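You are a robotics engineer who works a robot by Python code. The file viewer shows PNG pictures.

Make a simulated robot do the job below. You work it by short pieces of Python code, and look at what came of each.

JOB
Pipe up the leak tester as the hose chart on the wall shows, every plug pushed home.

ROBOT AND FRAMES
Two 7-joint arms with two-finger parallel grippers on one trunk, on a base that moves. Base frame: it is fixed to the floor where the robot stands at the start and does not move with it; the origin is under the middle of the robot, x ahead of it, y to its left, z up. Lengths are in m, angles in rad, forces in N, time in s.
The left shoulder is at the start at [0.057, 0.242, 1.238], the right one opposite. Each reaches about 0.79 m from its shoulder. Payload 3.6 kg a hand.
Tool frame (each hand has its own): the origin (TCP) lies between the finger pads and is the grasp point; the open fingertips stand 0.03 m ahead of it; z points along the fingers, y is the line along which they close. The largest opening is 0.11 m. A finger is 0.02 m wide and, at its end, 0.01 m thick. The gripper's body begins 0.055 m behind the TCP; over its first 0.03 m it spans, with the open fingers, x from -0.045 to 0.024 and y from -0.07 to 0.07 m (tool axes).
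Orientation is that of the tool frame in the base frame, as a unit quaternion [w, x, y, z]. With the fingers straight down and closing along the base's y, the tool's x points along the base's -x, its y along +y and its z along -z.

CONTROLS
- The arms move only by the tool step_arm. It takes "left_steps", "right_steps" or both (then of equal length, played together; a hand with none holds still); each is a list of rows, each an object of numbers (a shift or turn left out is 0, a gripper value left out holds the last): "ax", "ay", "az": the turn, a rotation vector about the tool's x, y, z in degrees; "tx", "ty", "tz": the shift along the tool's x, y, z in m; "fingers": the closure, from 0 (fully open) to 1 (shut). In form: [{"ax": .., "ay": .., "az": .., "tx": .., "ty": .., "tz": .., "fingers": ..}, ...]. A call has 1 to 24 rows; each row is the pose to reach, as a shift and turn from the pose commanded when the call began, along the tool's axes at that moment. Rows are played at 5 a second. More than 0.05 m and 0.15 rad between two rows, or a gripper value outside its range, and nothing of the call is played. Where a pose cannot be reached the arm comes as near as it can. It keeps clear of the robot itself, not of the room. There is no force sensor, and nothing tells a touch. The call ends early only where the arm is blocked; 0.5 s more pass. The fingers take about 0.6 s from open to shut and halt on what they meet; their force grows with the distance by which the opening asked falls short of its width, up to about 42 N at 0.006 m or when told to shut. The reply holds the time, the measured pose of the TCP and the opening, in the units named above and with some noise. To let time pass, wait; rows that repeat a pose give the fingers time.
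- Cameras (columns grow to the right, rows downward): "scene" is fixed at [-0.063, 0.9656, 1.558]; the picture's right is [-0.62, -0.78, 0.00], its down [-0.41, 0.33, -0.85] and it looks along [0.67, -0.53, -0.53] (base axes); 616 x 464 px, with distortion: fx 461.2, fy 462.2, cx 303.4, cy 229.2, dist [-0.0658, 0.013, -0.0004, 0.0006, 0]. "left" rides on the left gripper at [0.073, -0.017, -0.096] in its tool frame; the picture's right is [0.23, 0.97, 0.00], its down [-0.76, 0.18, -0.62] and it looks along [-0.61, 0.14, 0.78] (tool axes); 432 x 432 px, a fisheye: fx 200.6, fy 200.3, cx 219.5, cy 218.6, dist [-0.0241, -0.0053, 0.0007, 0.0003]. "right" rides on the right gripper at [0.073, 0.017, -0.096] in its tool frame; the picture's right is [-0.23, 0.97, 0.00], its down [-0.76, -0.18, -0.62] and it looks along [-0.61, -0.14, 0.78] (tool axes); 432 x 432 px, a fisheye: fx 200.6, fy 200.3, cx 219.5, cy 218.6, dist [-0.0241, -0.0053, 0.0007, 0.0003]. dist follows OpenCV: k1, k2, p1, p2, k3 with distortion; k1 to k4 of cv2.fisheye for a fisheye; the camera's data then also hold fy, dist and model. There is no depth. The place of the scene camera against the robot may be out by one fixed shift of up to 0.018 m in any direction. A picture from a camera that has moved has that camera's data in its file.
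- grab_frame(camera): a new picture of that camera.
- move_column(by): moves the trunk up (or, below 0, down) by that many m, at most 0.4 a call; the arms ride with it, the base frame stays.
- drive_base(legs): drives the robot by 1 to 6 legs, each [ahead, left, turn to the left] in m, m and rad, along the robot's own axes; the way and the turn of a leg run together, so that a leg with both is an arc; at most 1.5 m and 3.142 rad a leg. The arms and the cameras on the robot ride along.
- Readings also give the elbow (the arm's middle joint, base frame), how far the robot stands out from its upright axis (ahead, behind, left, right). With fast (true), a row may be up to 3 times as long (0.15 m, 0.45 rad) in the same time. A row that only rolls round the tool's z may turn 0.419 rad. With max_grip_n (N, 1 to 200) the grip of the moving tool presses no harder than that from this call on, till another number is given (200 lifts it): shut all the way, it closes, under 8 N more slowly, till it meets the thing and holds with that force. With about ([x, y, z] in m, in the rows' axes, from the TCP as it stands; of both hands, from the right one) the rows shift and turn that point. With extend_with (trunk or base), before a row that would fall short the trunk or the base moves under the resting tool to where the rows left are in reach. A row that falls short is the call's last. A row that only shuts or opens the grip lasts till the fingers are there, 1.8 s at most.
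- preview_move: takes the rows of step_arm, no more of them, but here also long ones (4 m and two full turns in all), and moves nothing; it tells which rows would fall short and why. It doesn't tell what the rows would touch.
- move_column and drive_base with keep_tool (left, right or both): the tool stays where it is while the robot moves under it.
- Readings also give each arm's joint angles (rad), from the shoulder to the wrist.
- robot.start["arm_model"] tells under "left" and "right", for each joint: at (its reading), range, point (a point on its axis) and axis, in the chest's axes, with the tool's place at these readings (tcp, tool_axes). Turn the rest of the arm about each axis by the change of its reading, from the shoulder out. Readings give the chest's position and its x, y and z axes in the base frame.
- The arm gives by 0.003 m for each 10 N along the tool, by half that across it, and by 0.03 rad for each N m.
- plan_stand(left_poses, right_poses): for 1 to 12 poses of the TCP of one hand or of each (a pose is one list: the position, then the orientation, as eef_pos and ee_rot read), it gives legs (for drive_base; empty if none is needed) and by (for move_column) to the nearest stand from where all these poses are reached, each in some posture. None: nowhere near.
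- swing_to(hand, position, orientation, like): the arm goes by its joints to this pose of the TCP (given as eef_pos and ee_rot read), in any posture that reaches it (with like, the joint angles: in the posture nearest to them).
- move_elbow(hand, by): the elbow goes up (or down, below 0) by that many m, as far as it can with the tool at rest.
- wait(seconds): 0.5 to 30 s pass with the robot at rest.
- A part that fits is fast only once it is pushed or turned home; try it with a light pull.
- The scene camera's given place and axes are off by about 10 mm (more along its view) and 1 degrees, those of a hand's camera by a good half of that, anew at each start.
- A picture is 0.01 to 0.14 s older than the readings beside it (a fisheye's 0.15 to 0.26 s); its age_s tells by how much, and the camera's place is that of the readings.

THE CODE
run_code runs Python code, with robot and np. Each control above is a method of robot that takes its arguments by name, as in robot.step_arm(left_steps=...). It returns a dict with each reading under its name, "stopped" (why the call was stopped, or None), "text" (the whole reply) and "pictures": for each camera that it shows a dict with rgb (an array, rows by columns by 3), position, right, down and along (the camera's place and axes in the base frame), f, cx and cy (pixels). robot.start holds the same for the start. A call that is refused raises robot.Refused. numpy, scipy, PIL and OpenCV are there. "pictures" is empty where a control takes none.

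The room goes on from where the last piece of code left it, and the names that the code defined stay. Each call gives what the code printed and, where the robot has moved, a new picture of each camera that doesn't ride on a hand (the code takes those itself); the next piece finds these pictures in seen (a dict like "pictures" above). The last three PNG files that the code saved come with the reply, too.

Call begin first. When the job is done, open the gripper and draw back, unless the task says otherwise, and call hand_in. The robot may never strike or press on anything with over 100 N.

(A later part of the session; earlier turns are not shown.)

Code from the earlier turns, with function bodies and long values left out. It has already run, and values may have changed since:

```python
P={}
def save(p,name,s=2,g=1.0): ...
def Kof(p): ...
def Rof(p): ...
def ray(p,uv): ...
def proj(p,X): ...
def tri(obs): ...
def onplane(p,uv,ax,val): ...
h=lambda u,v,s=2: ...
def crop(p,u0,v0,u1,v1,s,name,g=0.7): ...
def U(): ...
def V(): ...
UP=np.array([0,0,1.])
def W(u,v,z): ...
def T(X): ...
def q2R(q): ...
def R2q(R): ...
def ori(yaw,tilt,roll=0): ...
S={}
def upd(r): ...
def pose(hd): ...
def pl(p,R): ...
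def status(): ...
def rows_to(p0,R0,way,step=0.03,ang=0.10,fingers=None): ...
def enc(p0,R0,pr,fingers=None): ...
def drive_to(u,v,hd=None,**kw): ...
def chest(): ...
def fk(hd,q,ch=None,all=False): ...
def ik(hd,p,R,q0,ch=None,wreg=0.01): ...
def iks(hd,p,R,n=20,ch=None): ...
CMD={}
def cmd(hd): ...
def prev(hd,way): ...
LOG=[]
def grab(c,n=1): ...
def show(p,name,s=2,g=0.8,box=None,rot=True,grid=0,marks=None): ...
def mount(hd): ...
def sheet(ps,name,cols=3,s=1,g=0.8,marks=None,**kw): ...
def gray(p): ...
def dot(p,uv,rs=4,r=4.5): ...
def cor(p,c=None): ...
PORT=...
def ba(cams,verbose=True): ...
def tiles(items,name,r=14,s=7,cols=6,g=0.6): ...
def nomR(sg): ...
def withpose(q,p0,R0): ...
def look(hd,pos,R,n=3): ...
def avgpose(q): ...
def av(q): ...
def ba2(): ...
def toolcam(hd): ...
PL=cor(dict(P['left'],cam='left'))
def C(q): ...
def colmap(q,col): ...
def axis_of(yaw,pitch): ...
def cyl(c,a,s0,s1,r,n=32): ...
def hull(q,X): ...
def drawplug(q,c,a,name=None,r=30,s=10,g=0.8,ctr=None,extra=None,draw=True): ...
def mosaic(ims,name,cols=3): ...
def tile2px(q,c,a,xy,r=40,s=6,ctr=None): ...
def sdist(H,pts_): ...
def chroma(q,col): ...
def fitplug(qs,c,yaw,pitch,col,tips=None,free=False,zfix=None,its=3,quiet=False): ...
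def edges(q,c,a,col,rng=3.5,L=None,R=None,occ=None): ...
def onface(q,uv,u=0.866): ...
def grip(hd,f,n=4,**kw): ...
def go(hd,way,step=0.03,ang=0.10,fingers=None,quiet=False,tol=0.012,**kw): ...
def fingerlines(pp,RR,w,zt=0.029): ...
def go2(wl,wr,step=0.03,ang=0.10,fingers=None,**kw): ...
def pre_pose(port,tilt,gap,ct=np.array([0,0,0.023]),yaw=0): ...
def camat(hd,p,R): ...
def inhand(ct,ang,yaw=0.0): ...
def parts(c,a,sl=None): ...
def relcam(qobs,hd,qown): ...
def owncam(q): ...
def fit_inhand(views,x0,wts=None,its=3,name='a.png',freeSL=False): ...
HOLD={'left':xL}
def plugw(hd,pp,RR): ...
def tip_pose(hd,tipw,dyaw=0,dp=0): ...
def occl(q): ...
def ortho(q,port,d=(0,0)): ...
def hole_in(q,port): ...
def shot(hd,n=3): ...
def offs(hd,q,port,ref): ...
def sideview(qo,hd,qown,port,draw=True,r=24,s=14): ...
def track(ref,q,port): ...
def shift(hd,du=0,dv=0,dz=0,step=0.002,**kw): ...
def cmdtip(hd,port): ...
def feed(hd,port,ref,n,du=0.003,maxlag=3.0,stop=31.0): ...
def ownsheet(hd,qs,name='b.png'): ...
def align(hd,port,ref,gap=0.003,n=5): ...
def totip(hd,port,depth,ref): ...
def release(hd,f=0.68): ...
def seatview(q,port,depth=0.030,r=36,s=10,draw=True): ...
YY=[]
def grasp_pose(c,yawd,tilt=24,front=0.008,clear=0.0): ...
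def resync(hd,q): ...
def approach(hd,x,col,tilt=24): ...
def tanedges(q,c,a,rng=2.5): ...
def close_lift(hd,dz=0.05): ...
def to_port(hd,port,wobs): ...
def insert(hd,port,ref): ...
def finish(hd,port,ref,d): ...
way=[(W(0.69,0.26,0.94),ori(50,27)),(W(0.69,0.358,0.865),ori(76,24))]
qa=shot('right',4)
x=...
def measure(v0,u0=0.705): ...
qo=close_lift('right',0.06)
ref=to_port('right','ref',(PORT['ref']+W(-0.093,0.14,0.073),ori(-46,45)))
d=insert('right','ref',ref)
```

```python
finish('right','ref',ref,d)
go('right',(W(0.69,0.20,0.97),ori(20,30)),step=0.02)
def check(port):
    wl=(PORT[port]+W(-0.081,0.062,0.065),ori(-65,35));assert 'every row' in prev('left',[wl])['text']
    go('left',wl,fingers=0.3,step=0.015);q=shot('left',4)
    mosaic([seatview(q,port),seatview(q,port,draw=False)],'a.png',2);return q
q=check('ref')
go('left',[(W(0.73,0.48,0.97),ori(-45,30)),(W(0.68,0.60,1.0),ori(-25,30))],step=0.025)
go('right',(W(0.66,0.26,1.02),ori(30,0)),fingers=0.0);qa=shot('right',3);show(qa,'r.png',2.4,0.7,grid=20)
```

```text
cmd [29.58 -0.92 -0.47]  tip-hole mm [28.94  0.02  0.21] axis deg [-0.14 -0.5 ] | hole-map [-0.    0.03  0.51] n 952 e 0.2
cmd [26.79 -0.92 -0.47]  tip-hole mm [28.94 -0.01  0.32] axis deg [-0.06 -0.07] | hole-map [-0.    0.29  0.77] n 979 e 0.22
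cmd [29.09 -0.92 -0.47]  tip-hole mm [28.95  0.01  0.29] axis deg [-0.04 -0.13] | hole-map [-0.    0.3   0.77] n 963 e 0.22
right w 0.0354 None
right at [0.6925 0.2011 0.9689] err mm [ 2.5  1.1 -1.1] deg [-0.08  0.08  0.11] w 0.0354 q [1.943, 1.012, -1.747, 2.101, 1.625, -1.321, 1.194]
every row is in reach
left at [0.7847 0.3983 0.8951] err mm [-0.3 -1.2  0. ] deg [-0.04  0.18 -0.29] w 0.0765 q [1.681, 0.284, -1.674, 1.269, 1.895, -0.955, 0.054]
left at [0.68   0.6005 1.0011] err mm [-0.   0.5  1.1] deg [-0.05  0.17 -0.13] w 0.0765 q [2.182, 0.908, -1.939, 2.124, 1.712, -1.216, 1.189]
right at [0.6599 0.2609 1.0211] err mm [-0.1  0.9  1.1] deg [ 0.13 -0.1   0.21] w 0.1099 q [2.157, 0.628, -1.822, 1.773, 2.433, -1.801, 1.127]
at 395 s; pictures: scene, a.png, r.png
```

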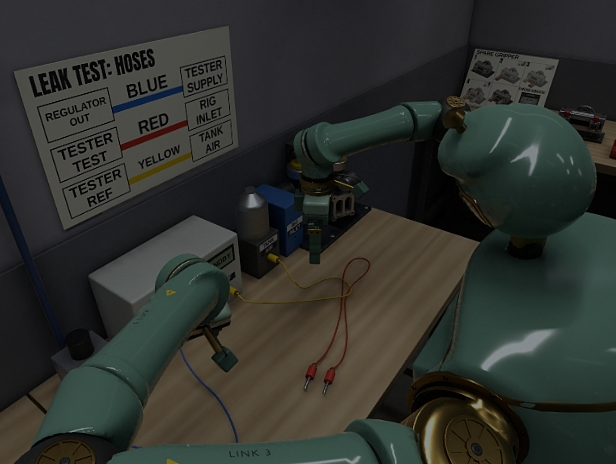

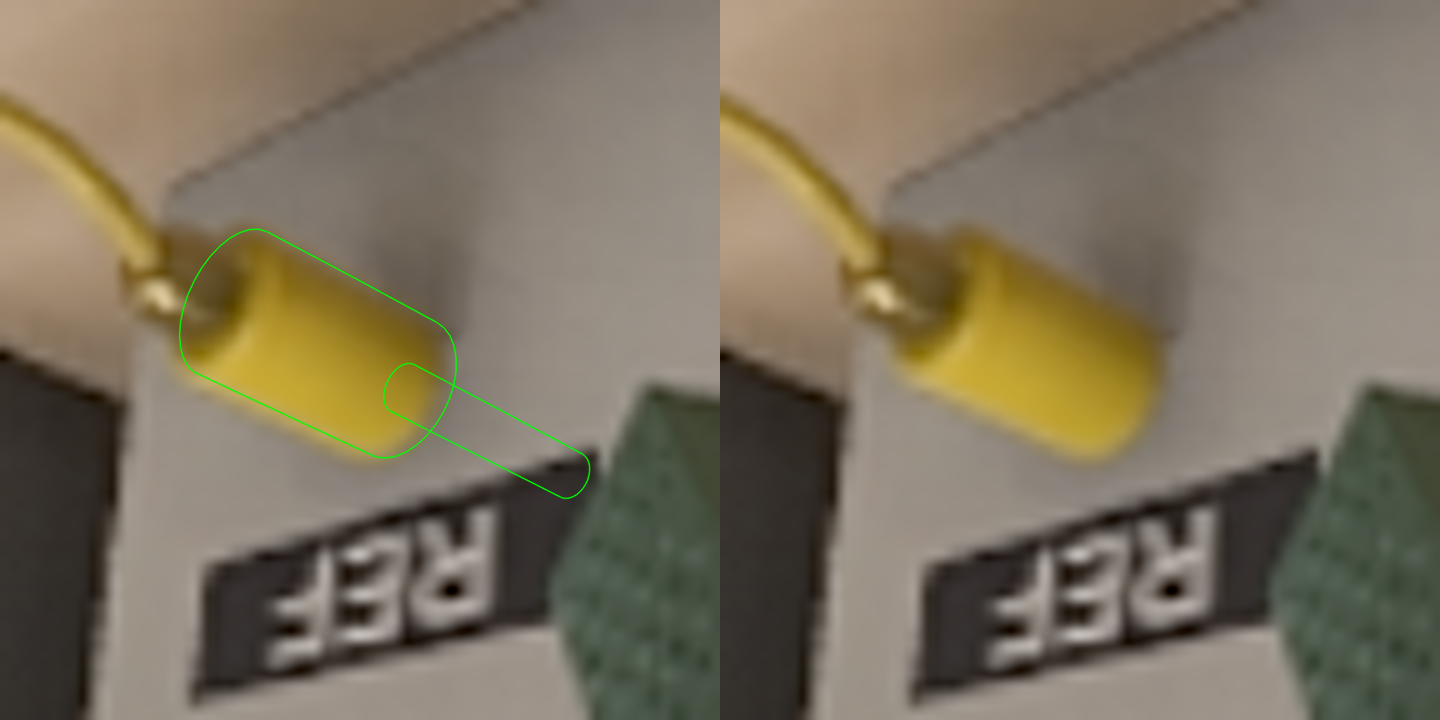

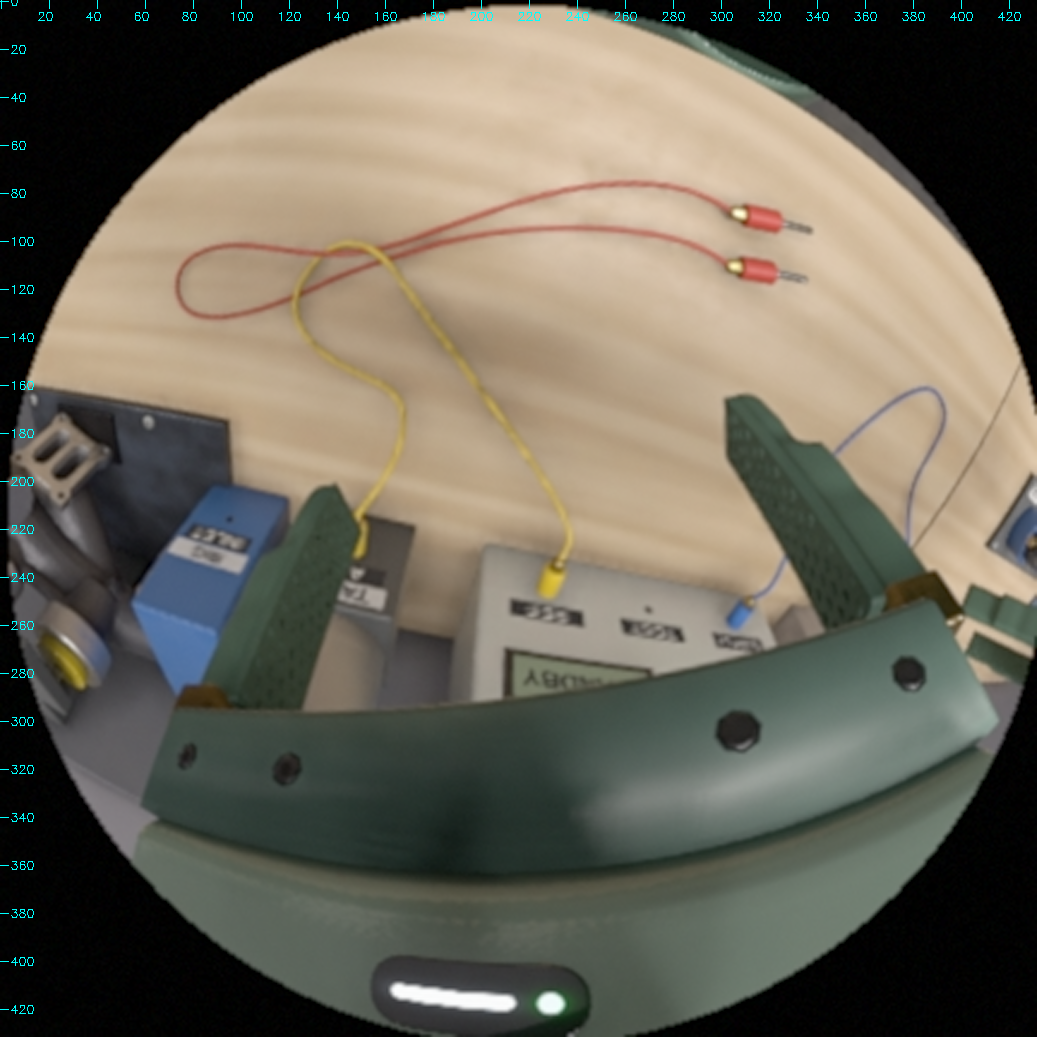

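```python
COL='r';cq=C(qa)
RRp=[]
for b,t in(((317.5,90.5),(337,95)),((315.5,112),(335,115.5))):
    c=onplane(cq,b,2,0.7906);tp=onplane(cq,t,2,0.7906);dd=T(tp-c);yw=np.arctan2(dd[1],dd[0]);print(T(c),np.degrees(yw));RRp.append((c,yw))
for uv in[(95,175),(20,162),(74,118),(145,100),(122,125)]:print(uv,T(onplane(cq,uv,2,0.785)))
c,yw=RRp[1];gp,gR=grasp_pose(c,np.degrees(yw))
way=[(W(0.62,0.33,0.96),ori(70,18)),(gp+0.055*UP,gR)]
r=prev('right',way+[(gp,gR)]);assert 'every row' in r['text']
go('right',way,fingers=0.745);q=shot('right',4);resync('right',q);status()
XR=[fitplug([C(q)],c,yw,0,'r',zfix=0.7906,its=4) for c,yw in RRp]
mosaic([drawplug(C(q),x[:3],axis_of(x[3],0),r=40,s=8) for x in XR],'a.png',2)
```

```text
[0.5406 0.3891 0.7906] 108.08802157763338
[0.5774 0.4004 0.7906] 108.35072420525628
(95, 175) [0.7997 0.0428 0.785 ]
(20, 162) [ 0.801  -0.2238  0.785 ]
(74, 118) [ 0.6845 -0.0113  0.785 ]
(145, 100) [0.6412 0.1331 0.785 ]
(122, 125) [0.6899 0.0983 0.785 ]
every row is in reach
right at [0.5814 0.3888 0.8666] err mm [ 0.   0.3 -0. ] deg [-0.05  0.12 -0.01] w 0.0279 q [1.497, 0.553, -1.543, 1.929, 1.934, -1.4, -0.166]
left T [0.6803 0.6011 0.9998] z [ 0.4476 -0.2101 -0.8692] x [-0.7872  0.3686 -0.4945] w 0.0765 q [2.182, 0.908, -1.941, 2.122, 1.712, -1.218, 1.187] elb [0.4533 0.8938 1.2066]
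right T [0.5817 0.3888 0.8667] z [-0.1285  0.387  -0.9131] x [ 0.2859 -0.8672 -0.4078] w 0.0279 q [1.497, 0.555, -1.543, 1.929, 1.932, -1.4, -0.164] elb [0.5209 0.0384 1.0577]
base [0.1599 0.4257] 0.283 chest [0.2332 0.42   1.1351] [-0.244, 0.519] [0.56, 0.323, 0.541, 0.44] t 399.2
c [0.5418 0.3873 0.7906] yaw 107.4 pitch -0.0 L,R,SL [0.026  0.0084 0.03  ] n [82] res 0.18493576845197288
c [0.5789 0.3986 0.7906] yaw 107.0 pitch -0.0 L,R,SL [0.026  0.0084 0.03  ] n [78] res 0.20661287380364715
at 399 s; pictures: scene, a.png
```

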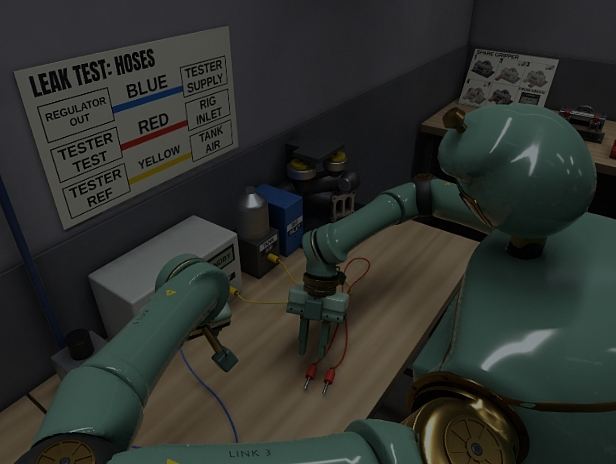

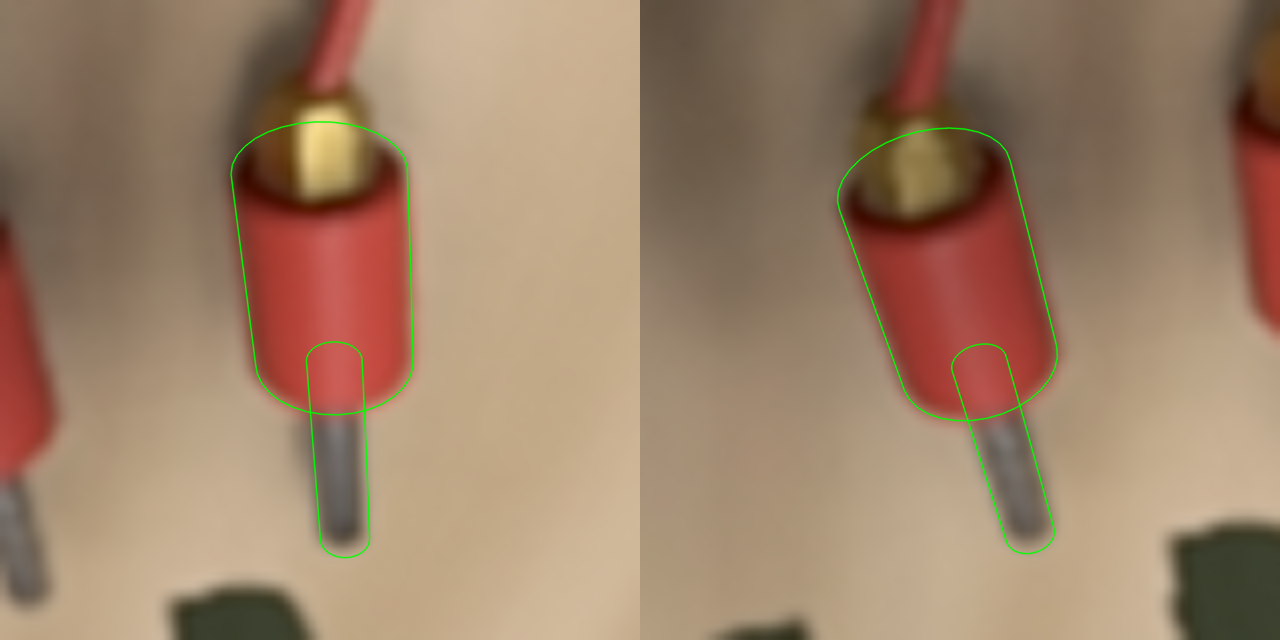

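```python
print(T(onplane(PL,h(800,415),2,0.79)),T(onplane(PL,h(817,357),2,0.79)))
go('left',(W(0.60,0.88,1.08),ori(-15,30)))
x=approach('right',XR[1],'r')
pull=[(W(0.57,0.40,0.87),ori(107,24)),(W(0.56,0.62,0.94),ori(95,35)),(W(0.56,0.66,1.15),ori(80,45))]
prev('right',pull)
```

```text
[0.693  0.9591 0.79  ] [0.5598 0.9394 0.79  ]
left at [0.6012 0.8814 1.0804] err mm [1.2 1.4 0.4] deg [-0.24  0.28 -0.09] w 0.0765 q [2.384, 1.667, -1.733, 2.002, 2.218, -1.784, 0.658]
c [0.5779 0.3989 0.7906] yaw 107.4 pitch -0.0 L,R,SL [0.026  0.0085 0.03  ] n [82] res 0.19879958231530614
right at [0.5826 0.387  0.8151] err mm [ 1.   0.  -0.5] deg [-0.    0.21  0.13] w 0.0279 q [1.414, 0.545, -1.585, 1.878, 1.817, -1.319, -0.218]
c [0.5795 0.3965 0.7906] yaw 107.6 pitch -0.0 L,R,SL [0.026  0.0085 0.03  ] n [91] res 0.19758636908371124
right at [0.5813 0.3854 0.8117] err mm [-0.5  0.7  0.3] deg [0.09 0.28 0.24] w 0.0279 q [1.403, 0.55, -1.585, 1.873, 1.81, -1.312, -0.232]
c [0.578  0.398  0.7906] yaw 107.2 pitch -0.0 L,R,SL [0.026  0.0085 0.03  ] n [87] res 0.16429779236128098
tcp [0.582  0.3856 0.8122] want [0.5833 0.3846 0.8116] plug in tool [-0.003  -0.0001  0.025 ]
every row is in reach
at 407 s; pictures: scene, r.png
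```

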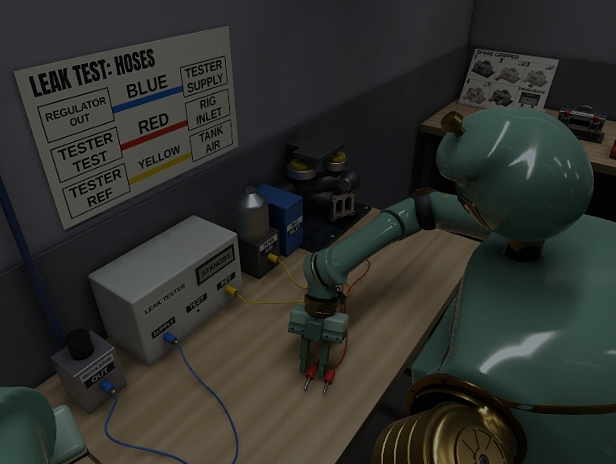

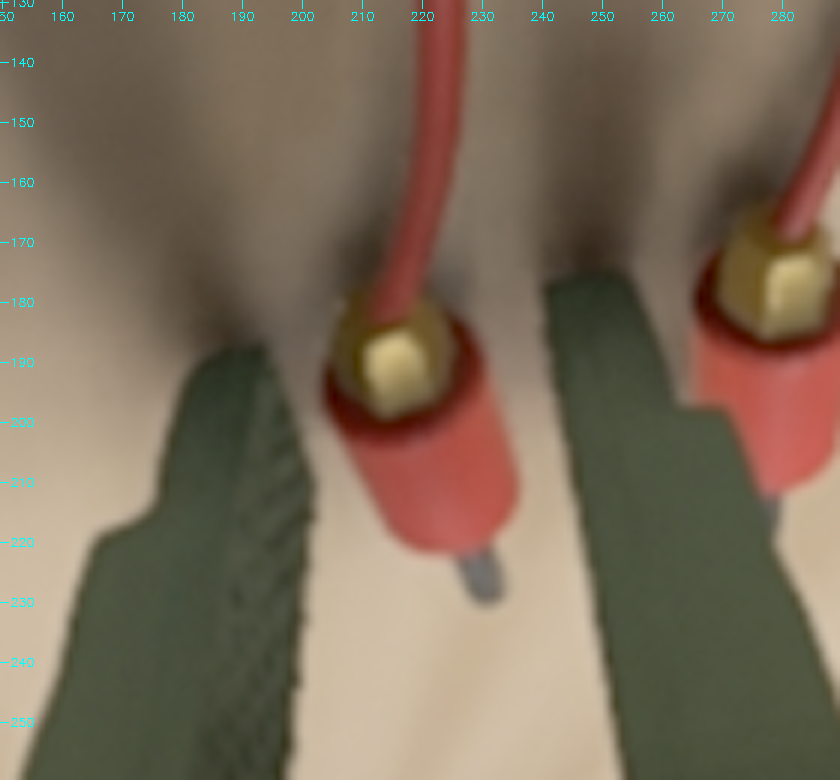

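```python
qo=close_lift('right',0.05)
go('right',pull[:2],step=0.015,ang=0.06)
s1=grab('scene')
go('right',pull[2:],step=0.015,ang=0.06)
ql=shot('left',2);qr=grab('right',2);status()
mosaic([show(z,None,2,0.7,grid=20) for z in(ql,qr)],'l.png',2);show(s1,'s.png',1.5,0.6)
```

```text
right w 0.0166 None
right at [0.5605 0.6206 0.9405] err mm [0.5 0.6 0.5] deg [ 0.11 -0.1   0.01] w 0.0166 q [1.602, -0.052, -1.496, 1.595, 1.754, -1.229, 0.311]
right at [0.562  0.6602 1.1508] err mm [2.  0.2 0.8] deg [ 0.31 -0.07  0.09] w 0.0166 q [1.988, -0.145, -1.269, 1.51, 1.883, -1.295, 0.703]
left T [0.6001 0.883  1.0804] z [ 0.4808 -0.1319 -0.8669] x [-0.838   0.2218 -0.4985] w 0.0765 q [2.384, 1.665, -1.731, 2.004, 2.218, -1.785, 0.663] elb [0.2549 0.9757 1.1226]
right T [0.5621 0.6599 1.151 ] z [ 0.1226  0.7004 -0.7031] x [-0.1209 -0.6927 -0.711 ] w 0.0166 q [1.988, -0.143, -1.267, 1.51, 1.885, -1.295, 0.703] elb [0.5475 0.2506 1.1997]
base [0.1599 0.4257] 0.283 chest [0.2334 0.4203 1.1302] [-0.244, 0.519] [0.474, 0.323, 0.616, 0.302] t 418.7
at 419 s; pictures: scene, l.png, s.png
```

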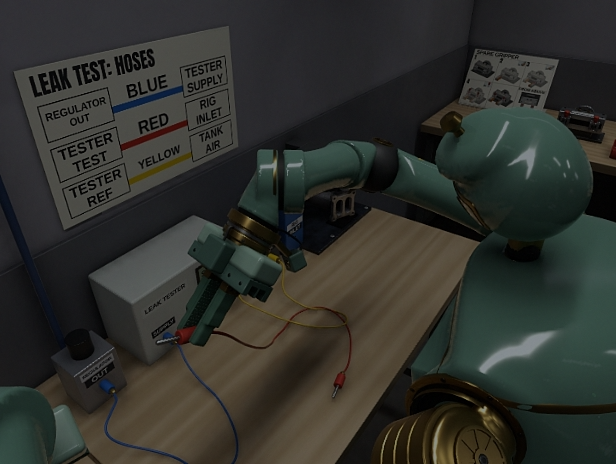

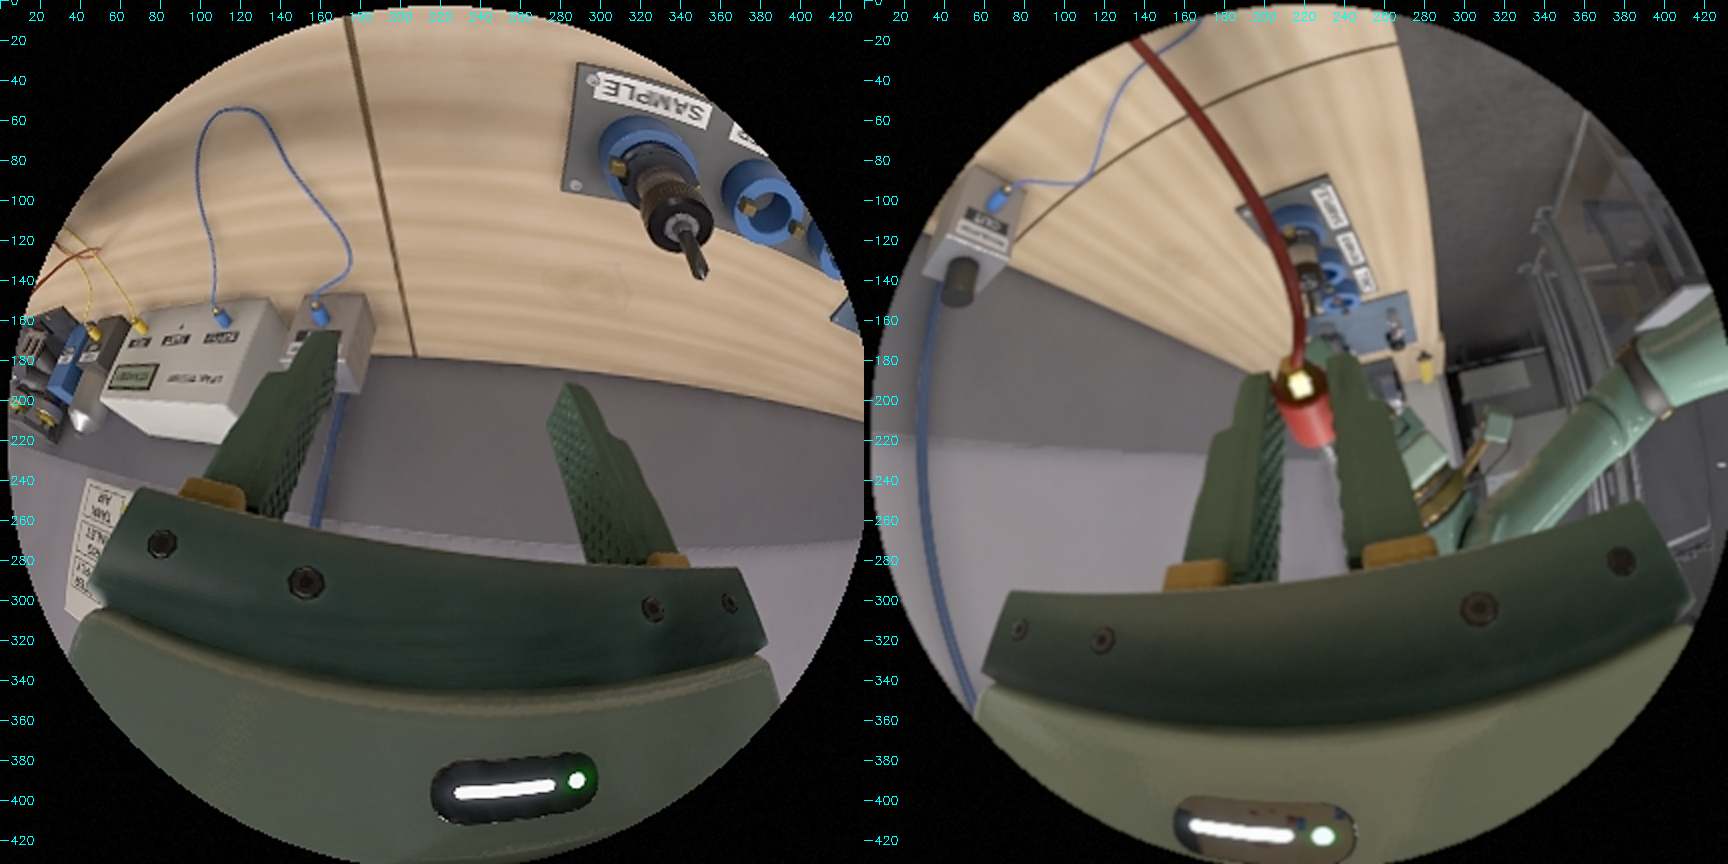

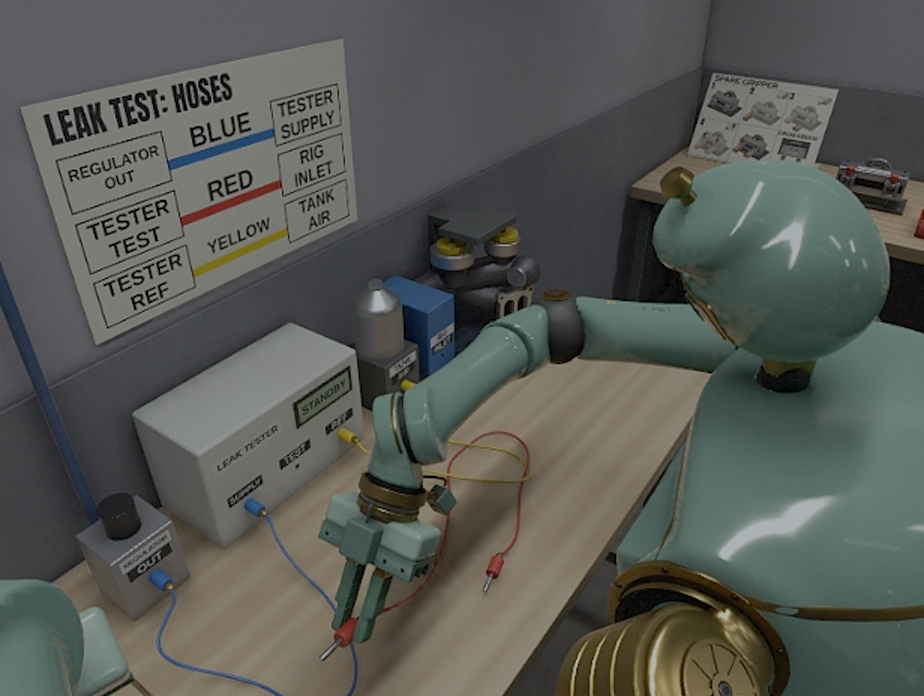

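```python
s2=grab('scene',6)
show(s2,'s.png',6,0.6,box=(210,240,390,410))
show(ql,'l.png',10,0.7,box=(10,90,90,180))
```

```text
at 419 s; pictures: s.png, l.png
```

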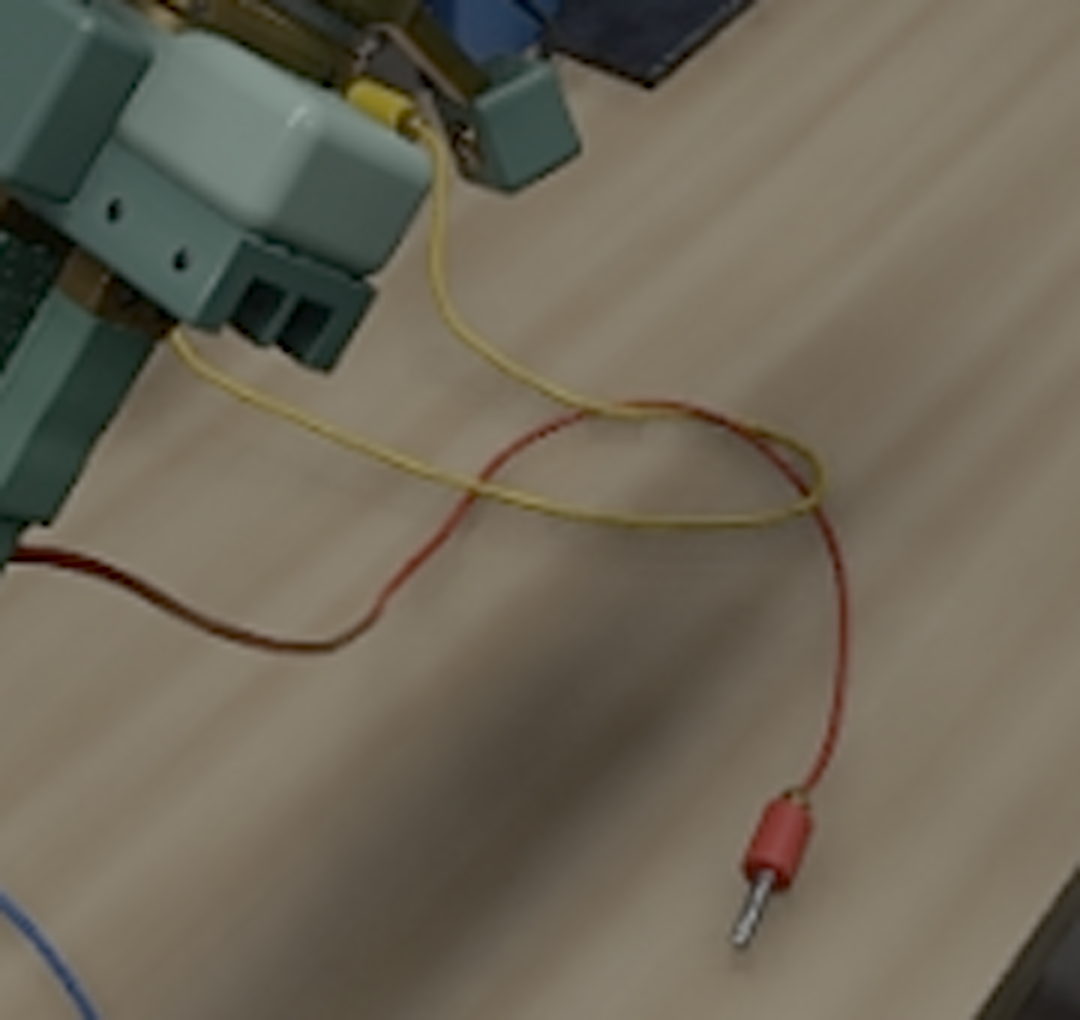

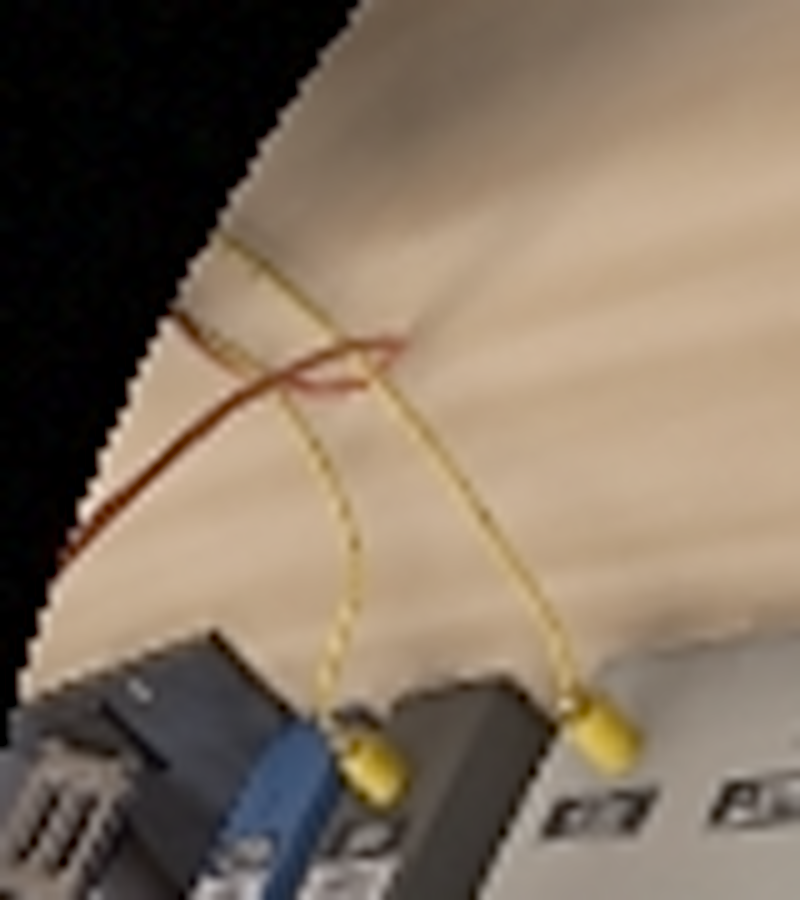

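```python
r=upd(robot.move_column(by=0.11));print(r['stopped']);s1=grab('scene',3)
r=upd(robot.move_column(by=0.11));print(r['stopped']);CMD.clear();status()
s2=grab('scene',3)
mosaic([show(z,None,3.5,0.6,box=(170,200,410,430)) for z in(s1,s2)],'s.png',2)
```

```text
None
None
left T [0.6    0.881  1.2991] z [ 0.4824 -0.1263 -0.8668] x [-0.8376  0.2233 -0.4986] w 0.0765 q [1.538, 1.489, -1.1, 1.826, 2.15, -1.726, 0.618] elb [0.2502 0.9725 1.3535]
right T [0.5624 0.6608 1.3686] z [ 0.1232  0.6985 -0.7049] x [-0.1239 -0.694  -0.7093] w 0.0166 q [1.74, -0.188, -1.18, 1.297, 1.901, -1.388, 0.51] elb [0.489  0.2643 1.3943]
base [0.1599 0.4257] 0.283 chest [0.1764 0.4212 1.3443] [-0.463, 0.3] [0.474, 0.323, 0.612, 0.304] t 423.5
at 424 s; pictures: scene, s.png
```

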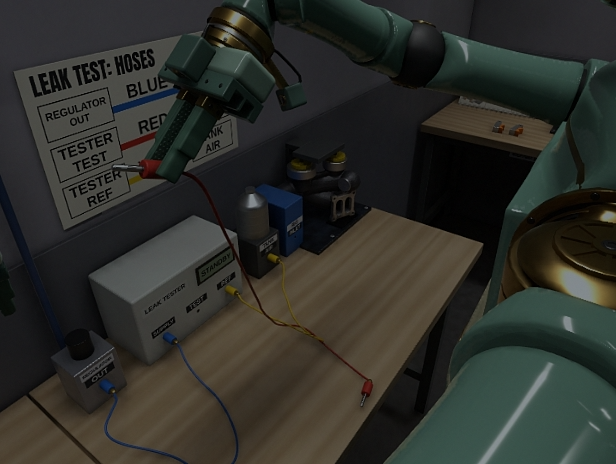

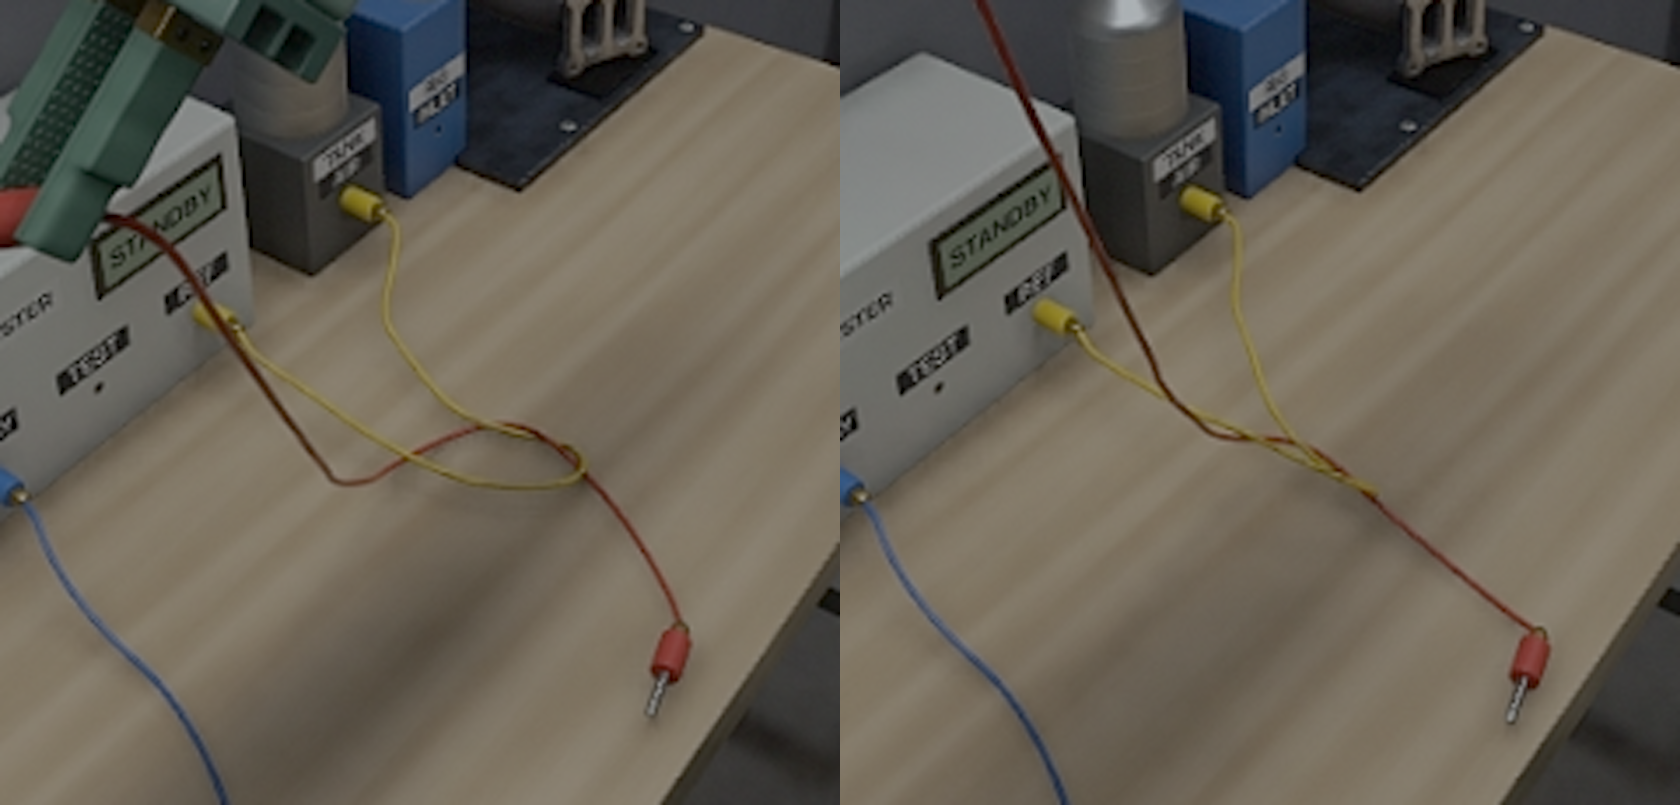

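```python
print(T(onplane(s2,(366.5,388),2,0.7906)),T(onplane(P['scene'],h(659,753),2,0.7906)))
go('right',(W(0.62,0.60,1.33),ori(65,42)),step=0.015,ang=0.06)
r=upd(robot.move_column(by=-0.11));print(r['stopped']);s1=grab('scene',3)
r=upd(robot.move_column(by=-0.105));print(r['stopped']);CMD.clear();status()
s2=grab('scene',3)
mosaic([show(z,None,3.5,0.6,box=(170,200,410,430)) for z in(s1,s2)],'s.png',2)
```

```text
[0.4686 0.3564 0.7906] [0.5476 0.3739 0.7906]
right at [0.6193 0.5997 1.3309] err mm [-0.7 -0.3  0.9] deg [-0.1   0.07  0.09] w 0.0166 q [1.719, -0.026, -1.278, 1.405, 1.796, -1.393, 0.728]
None
None
left T [0.6011 0.8799 1.0867] z [ 0.4786 -0.1258 -0.869 ] x [-0.8392  0.2258 -0.4948] w 0.0765 q [0.841, 1.862, -0.4, 2.0, 2.264, -1.4, 0.447] elb [0.2288 0.9651 1.2046]
right T [0.6181 0.5983 1.1173] z [ 0.2825  0.606  -0.7436] x [-0.3131 -0.6745 -0.6686] w 0.0166 q [1.929, 0.005, -1.306, 1.621, 1.777, -1.408, 0.949] elb [0.559  0.2039 1.1833]
base [0.1599 0.4257] 0.283 chest [0.234  0.4202 1.1298] [-0.243, 0.52] [0.5, 0.323, 0.612, 0.301] t 429.6
at 430 s; pictures: scene, s.png
```

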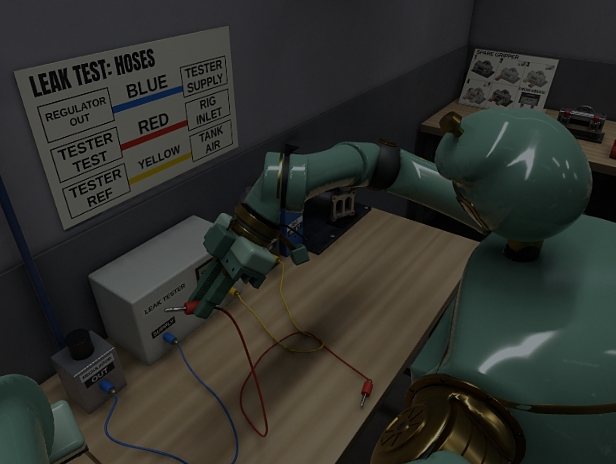

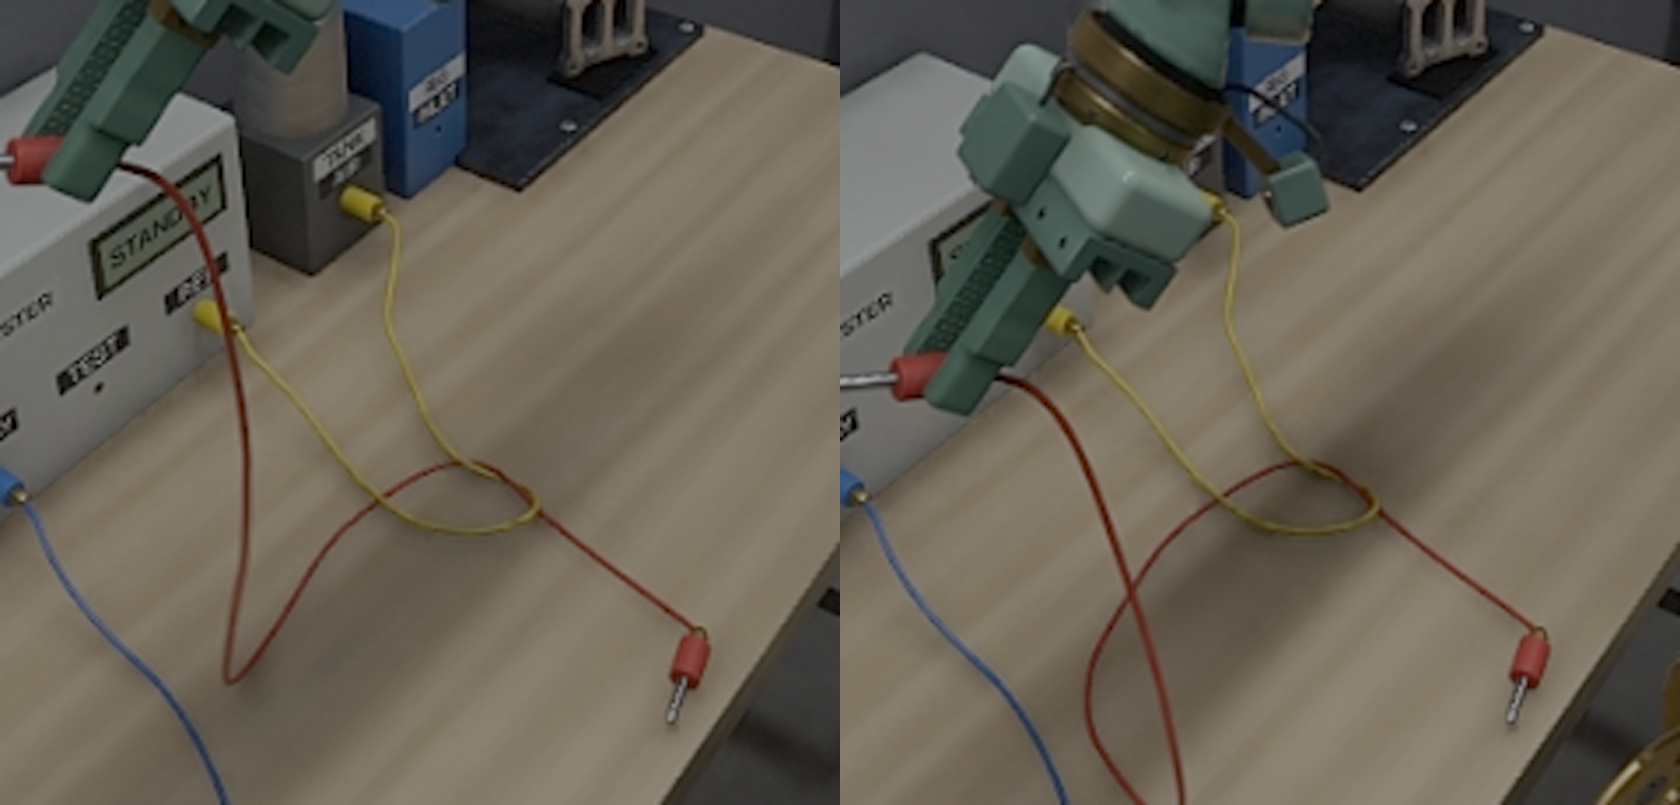

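```python
go('right',[(W(0.70,0.58,1.02),ori(45,32)),(W(0.73,0.52,0.92),ori(35,26))],step=0.015,ang=0.06)
s1=grab('scene',3)
go('left',[(W(0.64,0.80,1.09),ori(-20,32)),(W(0.70,0.70,1.0),ori(-35,42))],step=0.02)
xR=measure(0.46,0.71)
show(s1,'s.png',3.5,0.6,box=(150,230,410,464))
```

```text
right at [0.7294 0.5207 0.9198] err mm [-0.6  0.7 -0.2] deg [ 0.16 -0.03 -0.15] w 0.0166 q [1.707, 0.024, -1.6, 1.356, 1.592, -1.408, 1.196]
left at [0.7004 0.6994 0.9999] err mm [ 0.4 -0.6 -0.1] deg [-0.17 -0.21  0.18] w 0.0765 q [-0.45, 2.063, 0.497, 2.059, 1.81, -0.557, 0.361]
every row is in reach
every row is in reach
right at [0.7102 0.461  0.8633] err mm [ 0.2  1.  -1.7] deg [ 0.16  0.24 -0.01] w 0.0166 q [1.632, 0.209, -1.677, 1.567, 1.482, -1.335, 1.232]
left at [0.7413 0.5837 0.925 ] err mm [ 1.3 -1.3  3. ] deg [-0.36 -0.22 -0.02] w 0.0936 q [-1.063, 2.299, 0.888, 1.962, 0.803, -0.429, 1.229]
c [-0.0049  0.0009  0.0252] ang 23.11 yaw -0.2 SL 0.03 tip [-0.0444  0.0007  0.0421] n [(22, 10), (10, 0), (29, 73)] res 0.31
0.0166
at 442 s; pictures: scene, c.png, s.png
```

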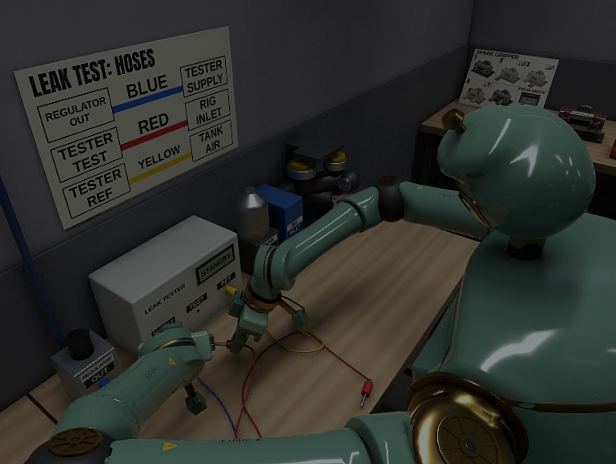

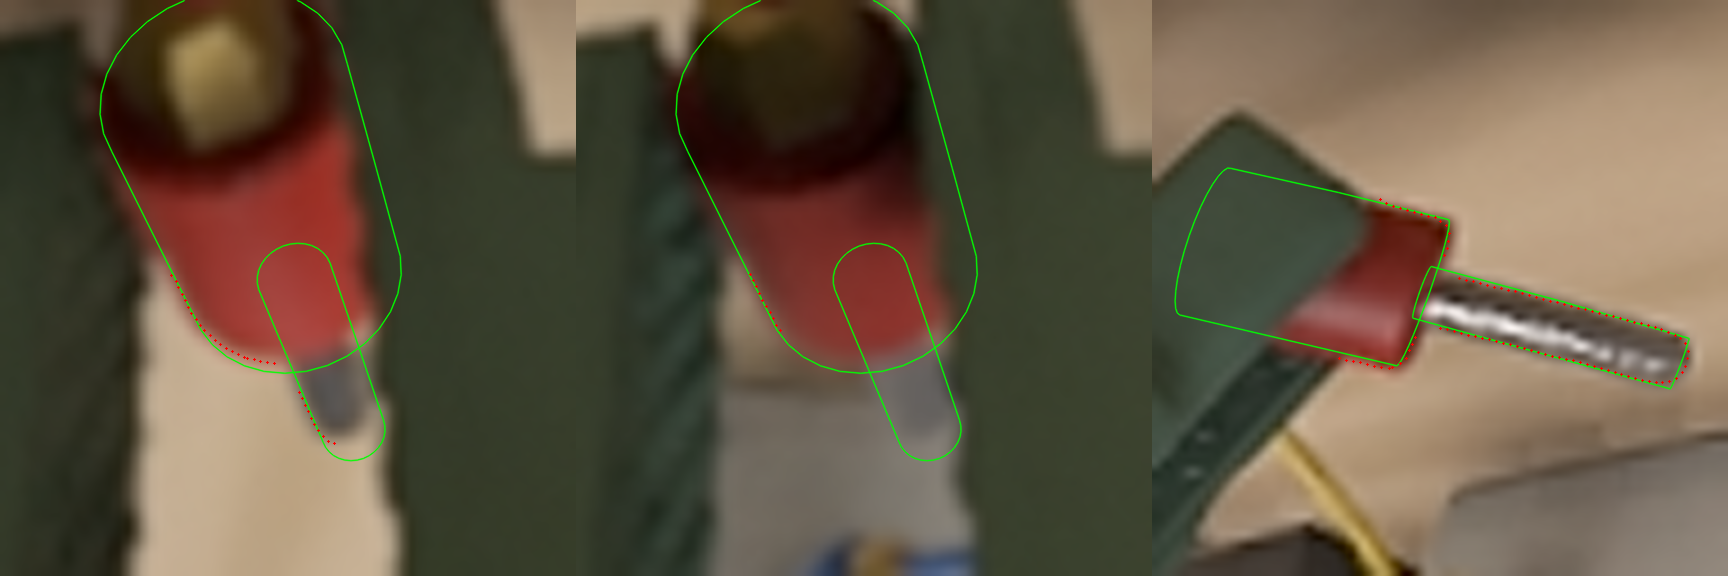

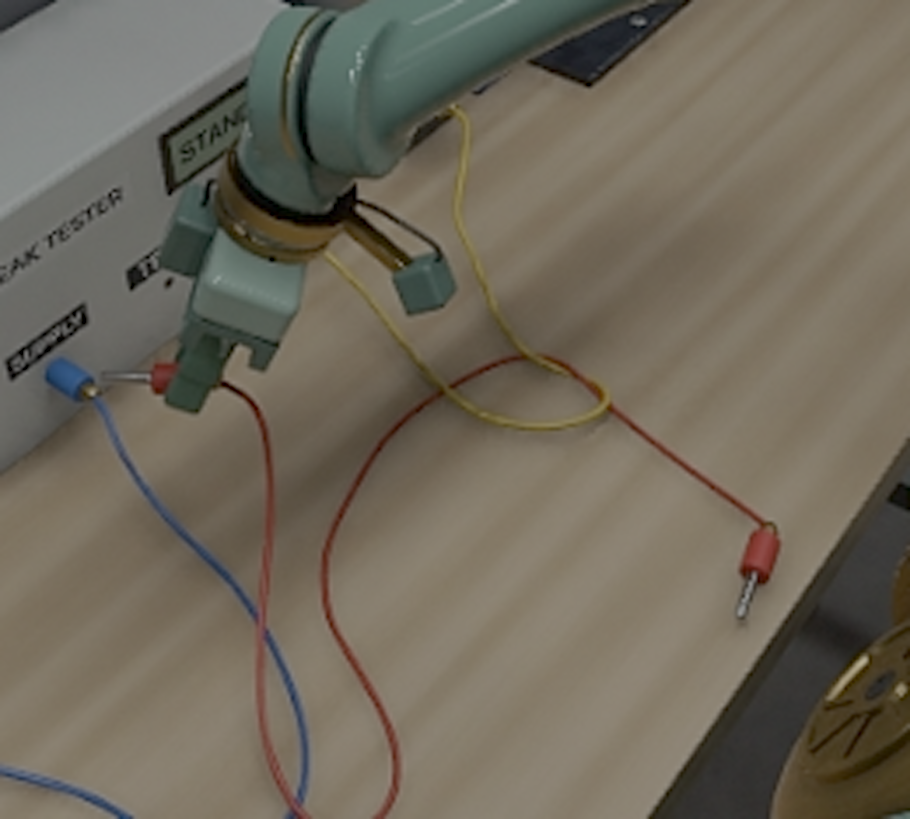

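```python
ql,qr=LOG[-2],LOG[-1]
go('left',(W(0.70,0.66,1.02),ori(-35,42)),step=0.02)
go('right',(W(0.70,0.45,0.86),ori(10,12)),step=0.015);qo=shot('right',4)
xR=fit_inhand([owncam(qo),owncam(qr),relcam(ql,'right',qr)],xR,wts=[1.3,1,0.8],name='c.png');HOLD['right']=xR
pw,Rw=W(0.70,0.66,1.04),ori(-35,42)
qq,e,mg=ik('left',pw,Rw,np.array([1.7,1.0,-1.5,2.1,1.6,-1.3,1.1]));q0=np.array(S['left_joint angles']);print(qq,e,mg,q0)
for t in np.linspace(0,1,6):
    o=fk('left',q0+(qq-q0)*t,all=True);print(T(o[0]),T(o[2][3]))
prev('left',[(PORT['test']+W(-0.093,0.14,0.073),ori(-46,45))])
```

```text
left at [0.7018 0.6598 1.0208] err mm [ 1.8 -0.2  0.8] deg [-0.18 -0.32  0.08] w 0.0936 q [-0.365, 2.264, 0.426, 2.098, 1.782, -0.428, 0.511]
right at [0.7002 0.4505 0.8589] err mm [ 0.2  0.5 -1.1] deg [-0.    0.08 -0.05] w 0.0166 q [1.703, 0.103, -1.73, 1.426, 1.789, -1.567, 1.66]
c [-0.0048  0.0011  0.025 ] ang 22.84 yaw 0.43 SL 0.03 tip [-0.0445  0.0014  0.0417] n [(17, 10), (9, 0), (28, 73)] res 0.33
[ 1.7646  1.1835 -1.3653  2.0859  1.7697 -1.2264  0.6837] 0.0001330863908178086 0.42733466233814266 [-0.367  2.265  0.426  2.098  1.78  -0.429  0.513]
[0.7006 0.658  1.0217] [0.3907 0.8931 1.2865]
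[0.6883 0.7825 1.054 ] [0.3052 0.9373 1.2648]
[0.6674 0.8327 1.0433] [0.2621 0.9648 1.2029]
[0.671  0.8076 1.0206] [0.2752 0.9738 1.1378]
[0.6889 0.7354 1.0188] [0.3319 0.9644 1.1066]
[0.7  0.66 1.04] [0.3995 0.9391 1.1295]
every row is in reach
at 446 s; pictures: scene, c.png
```

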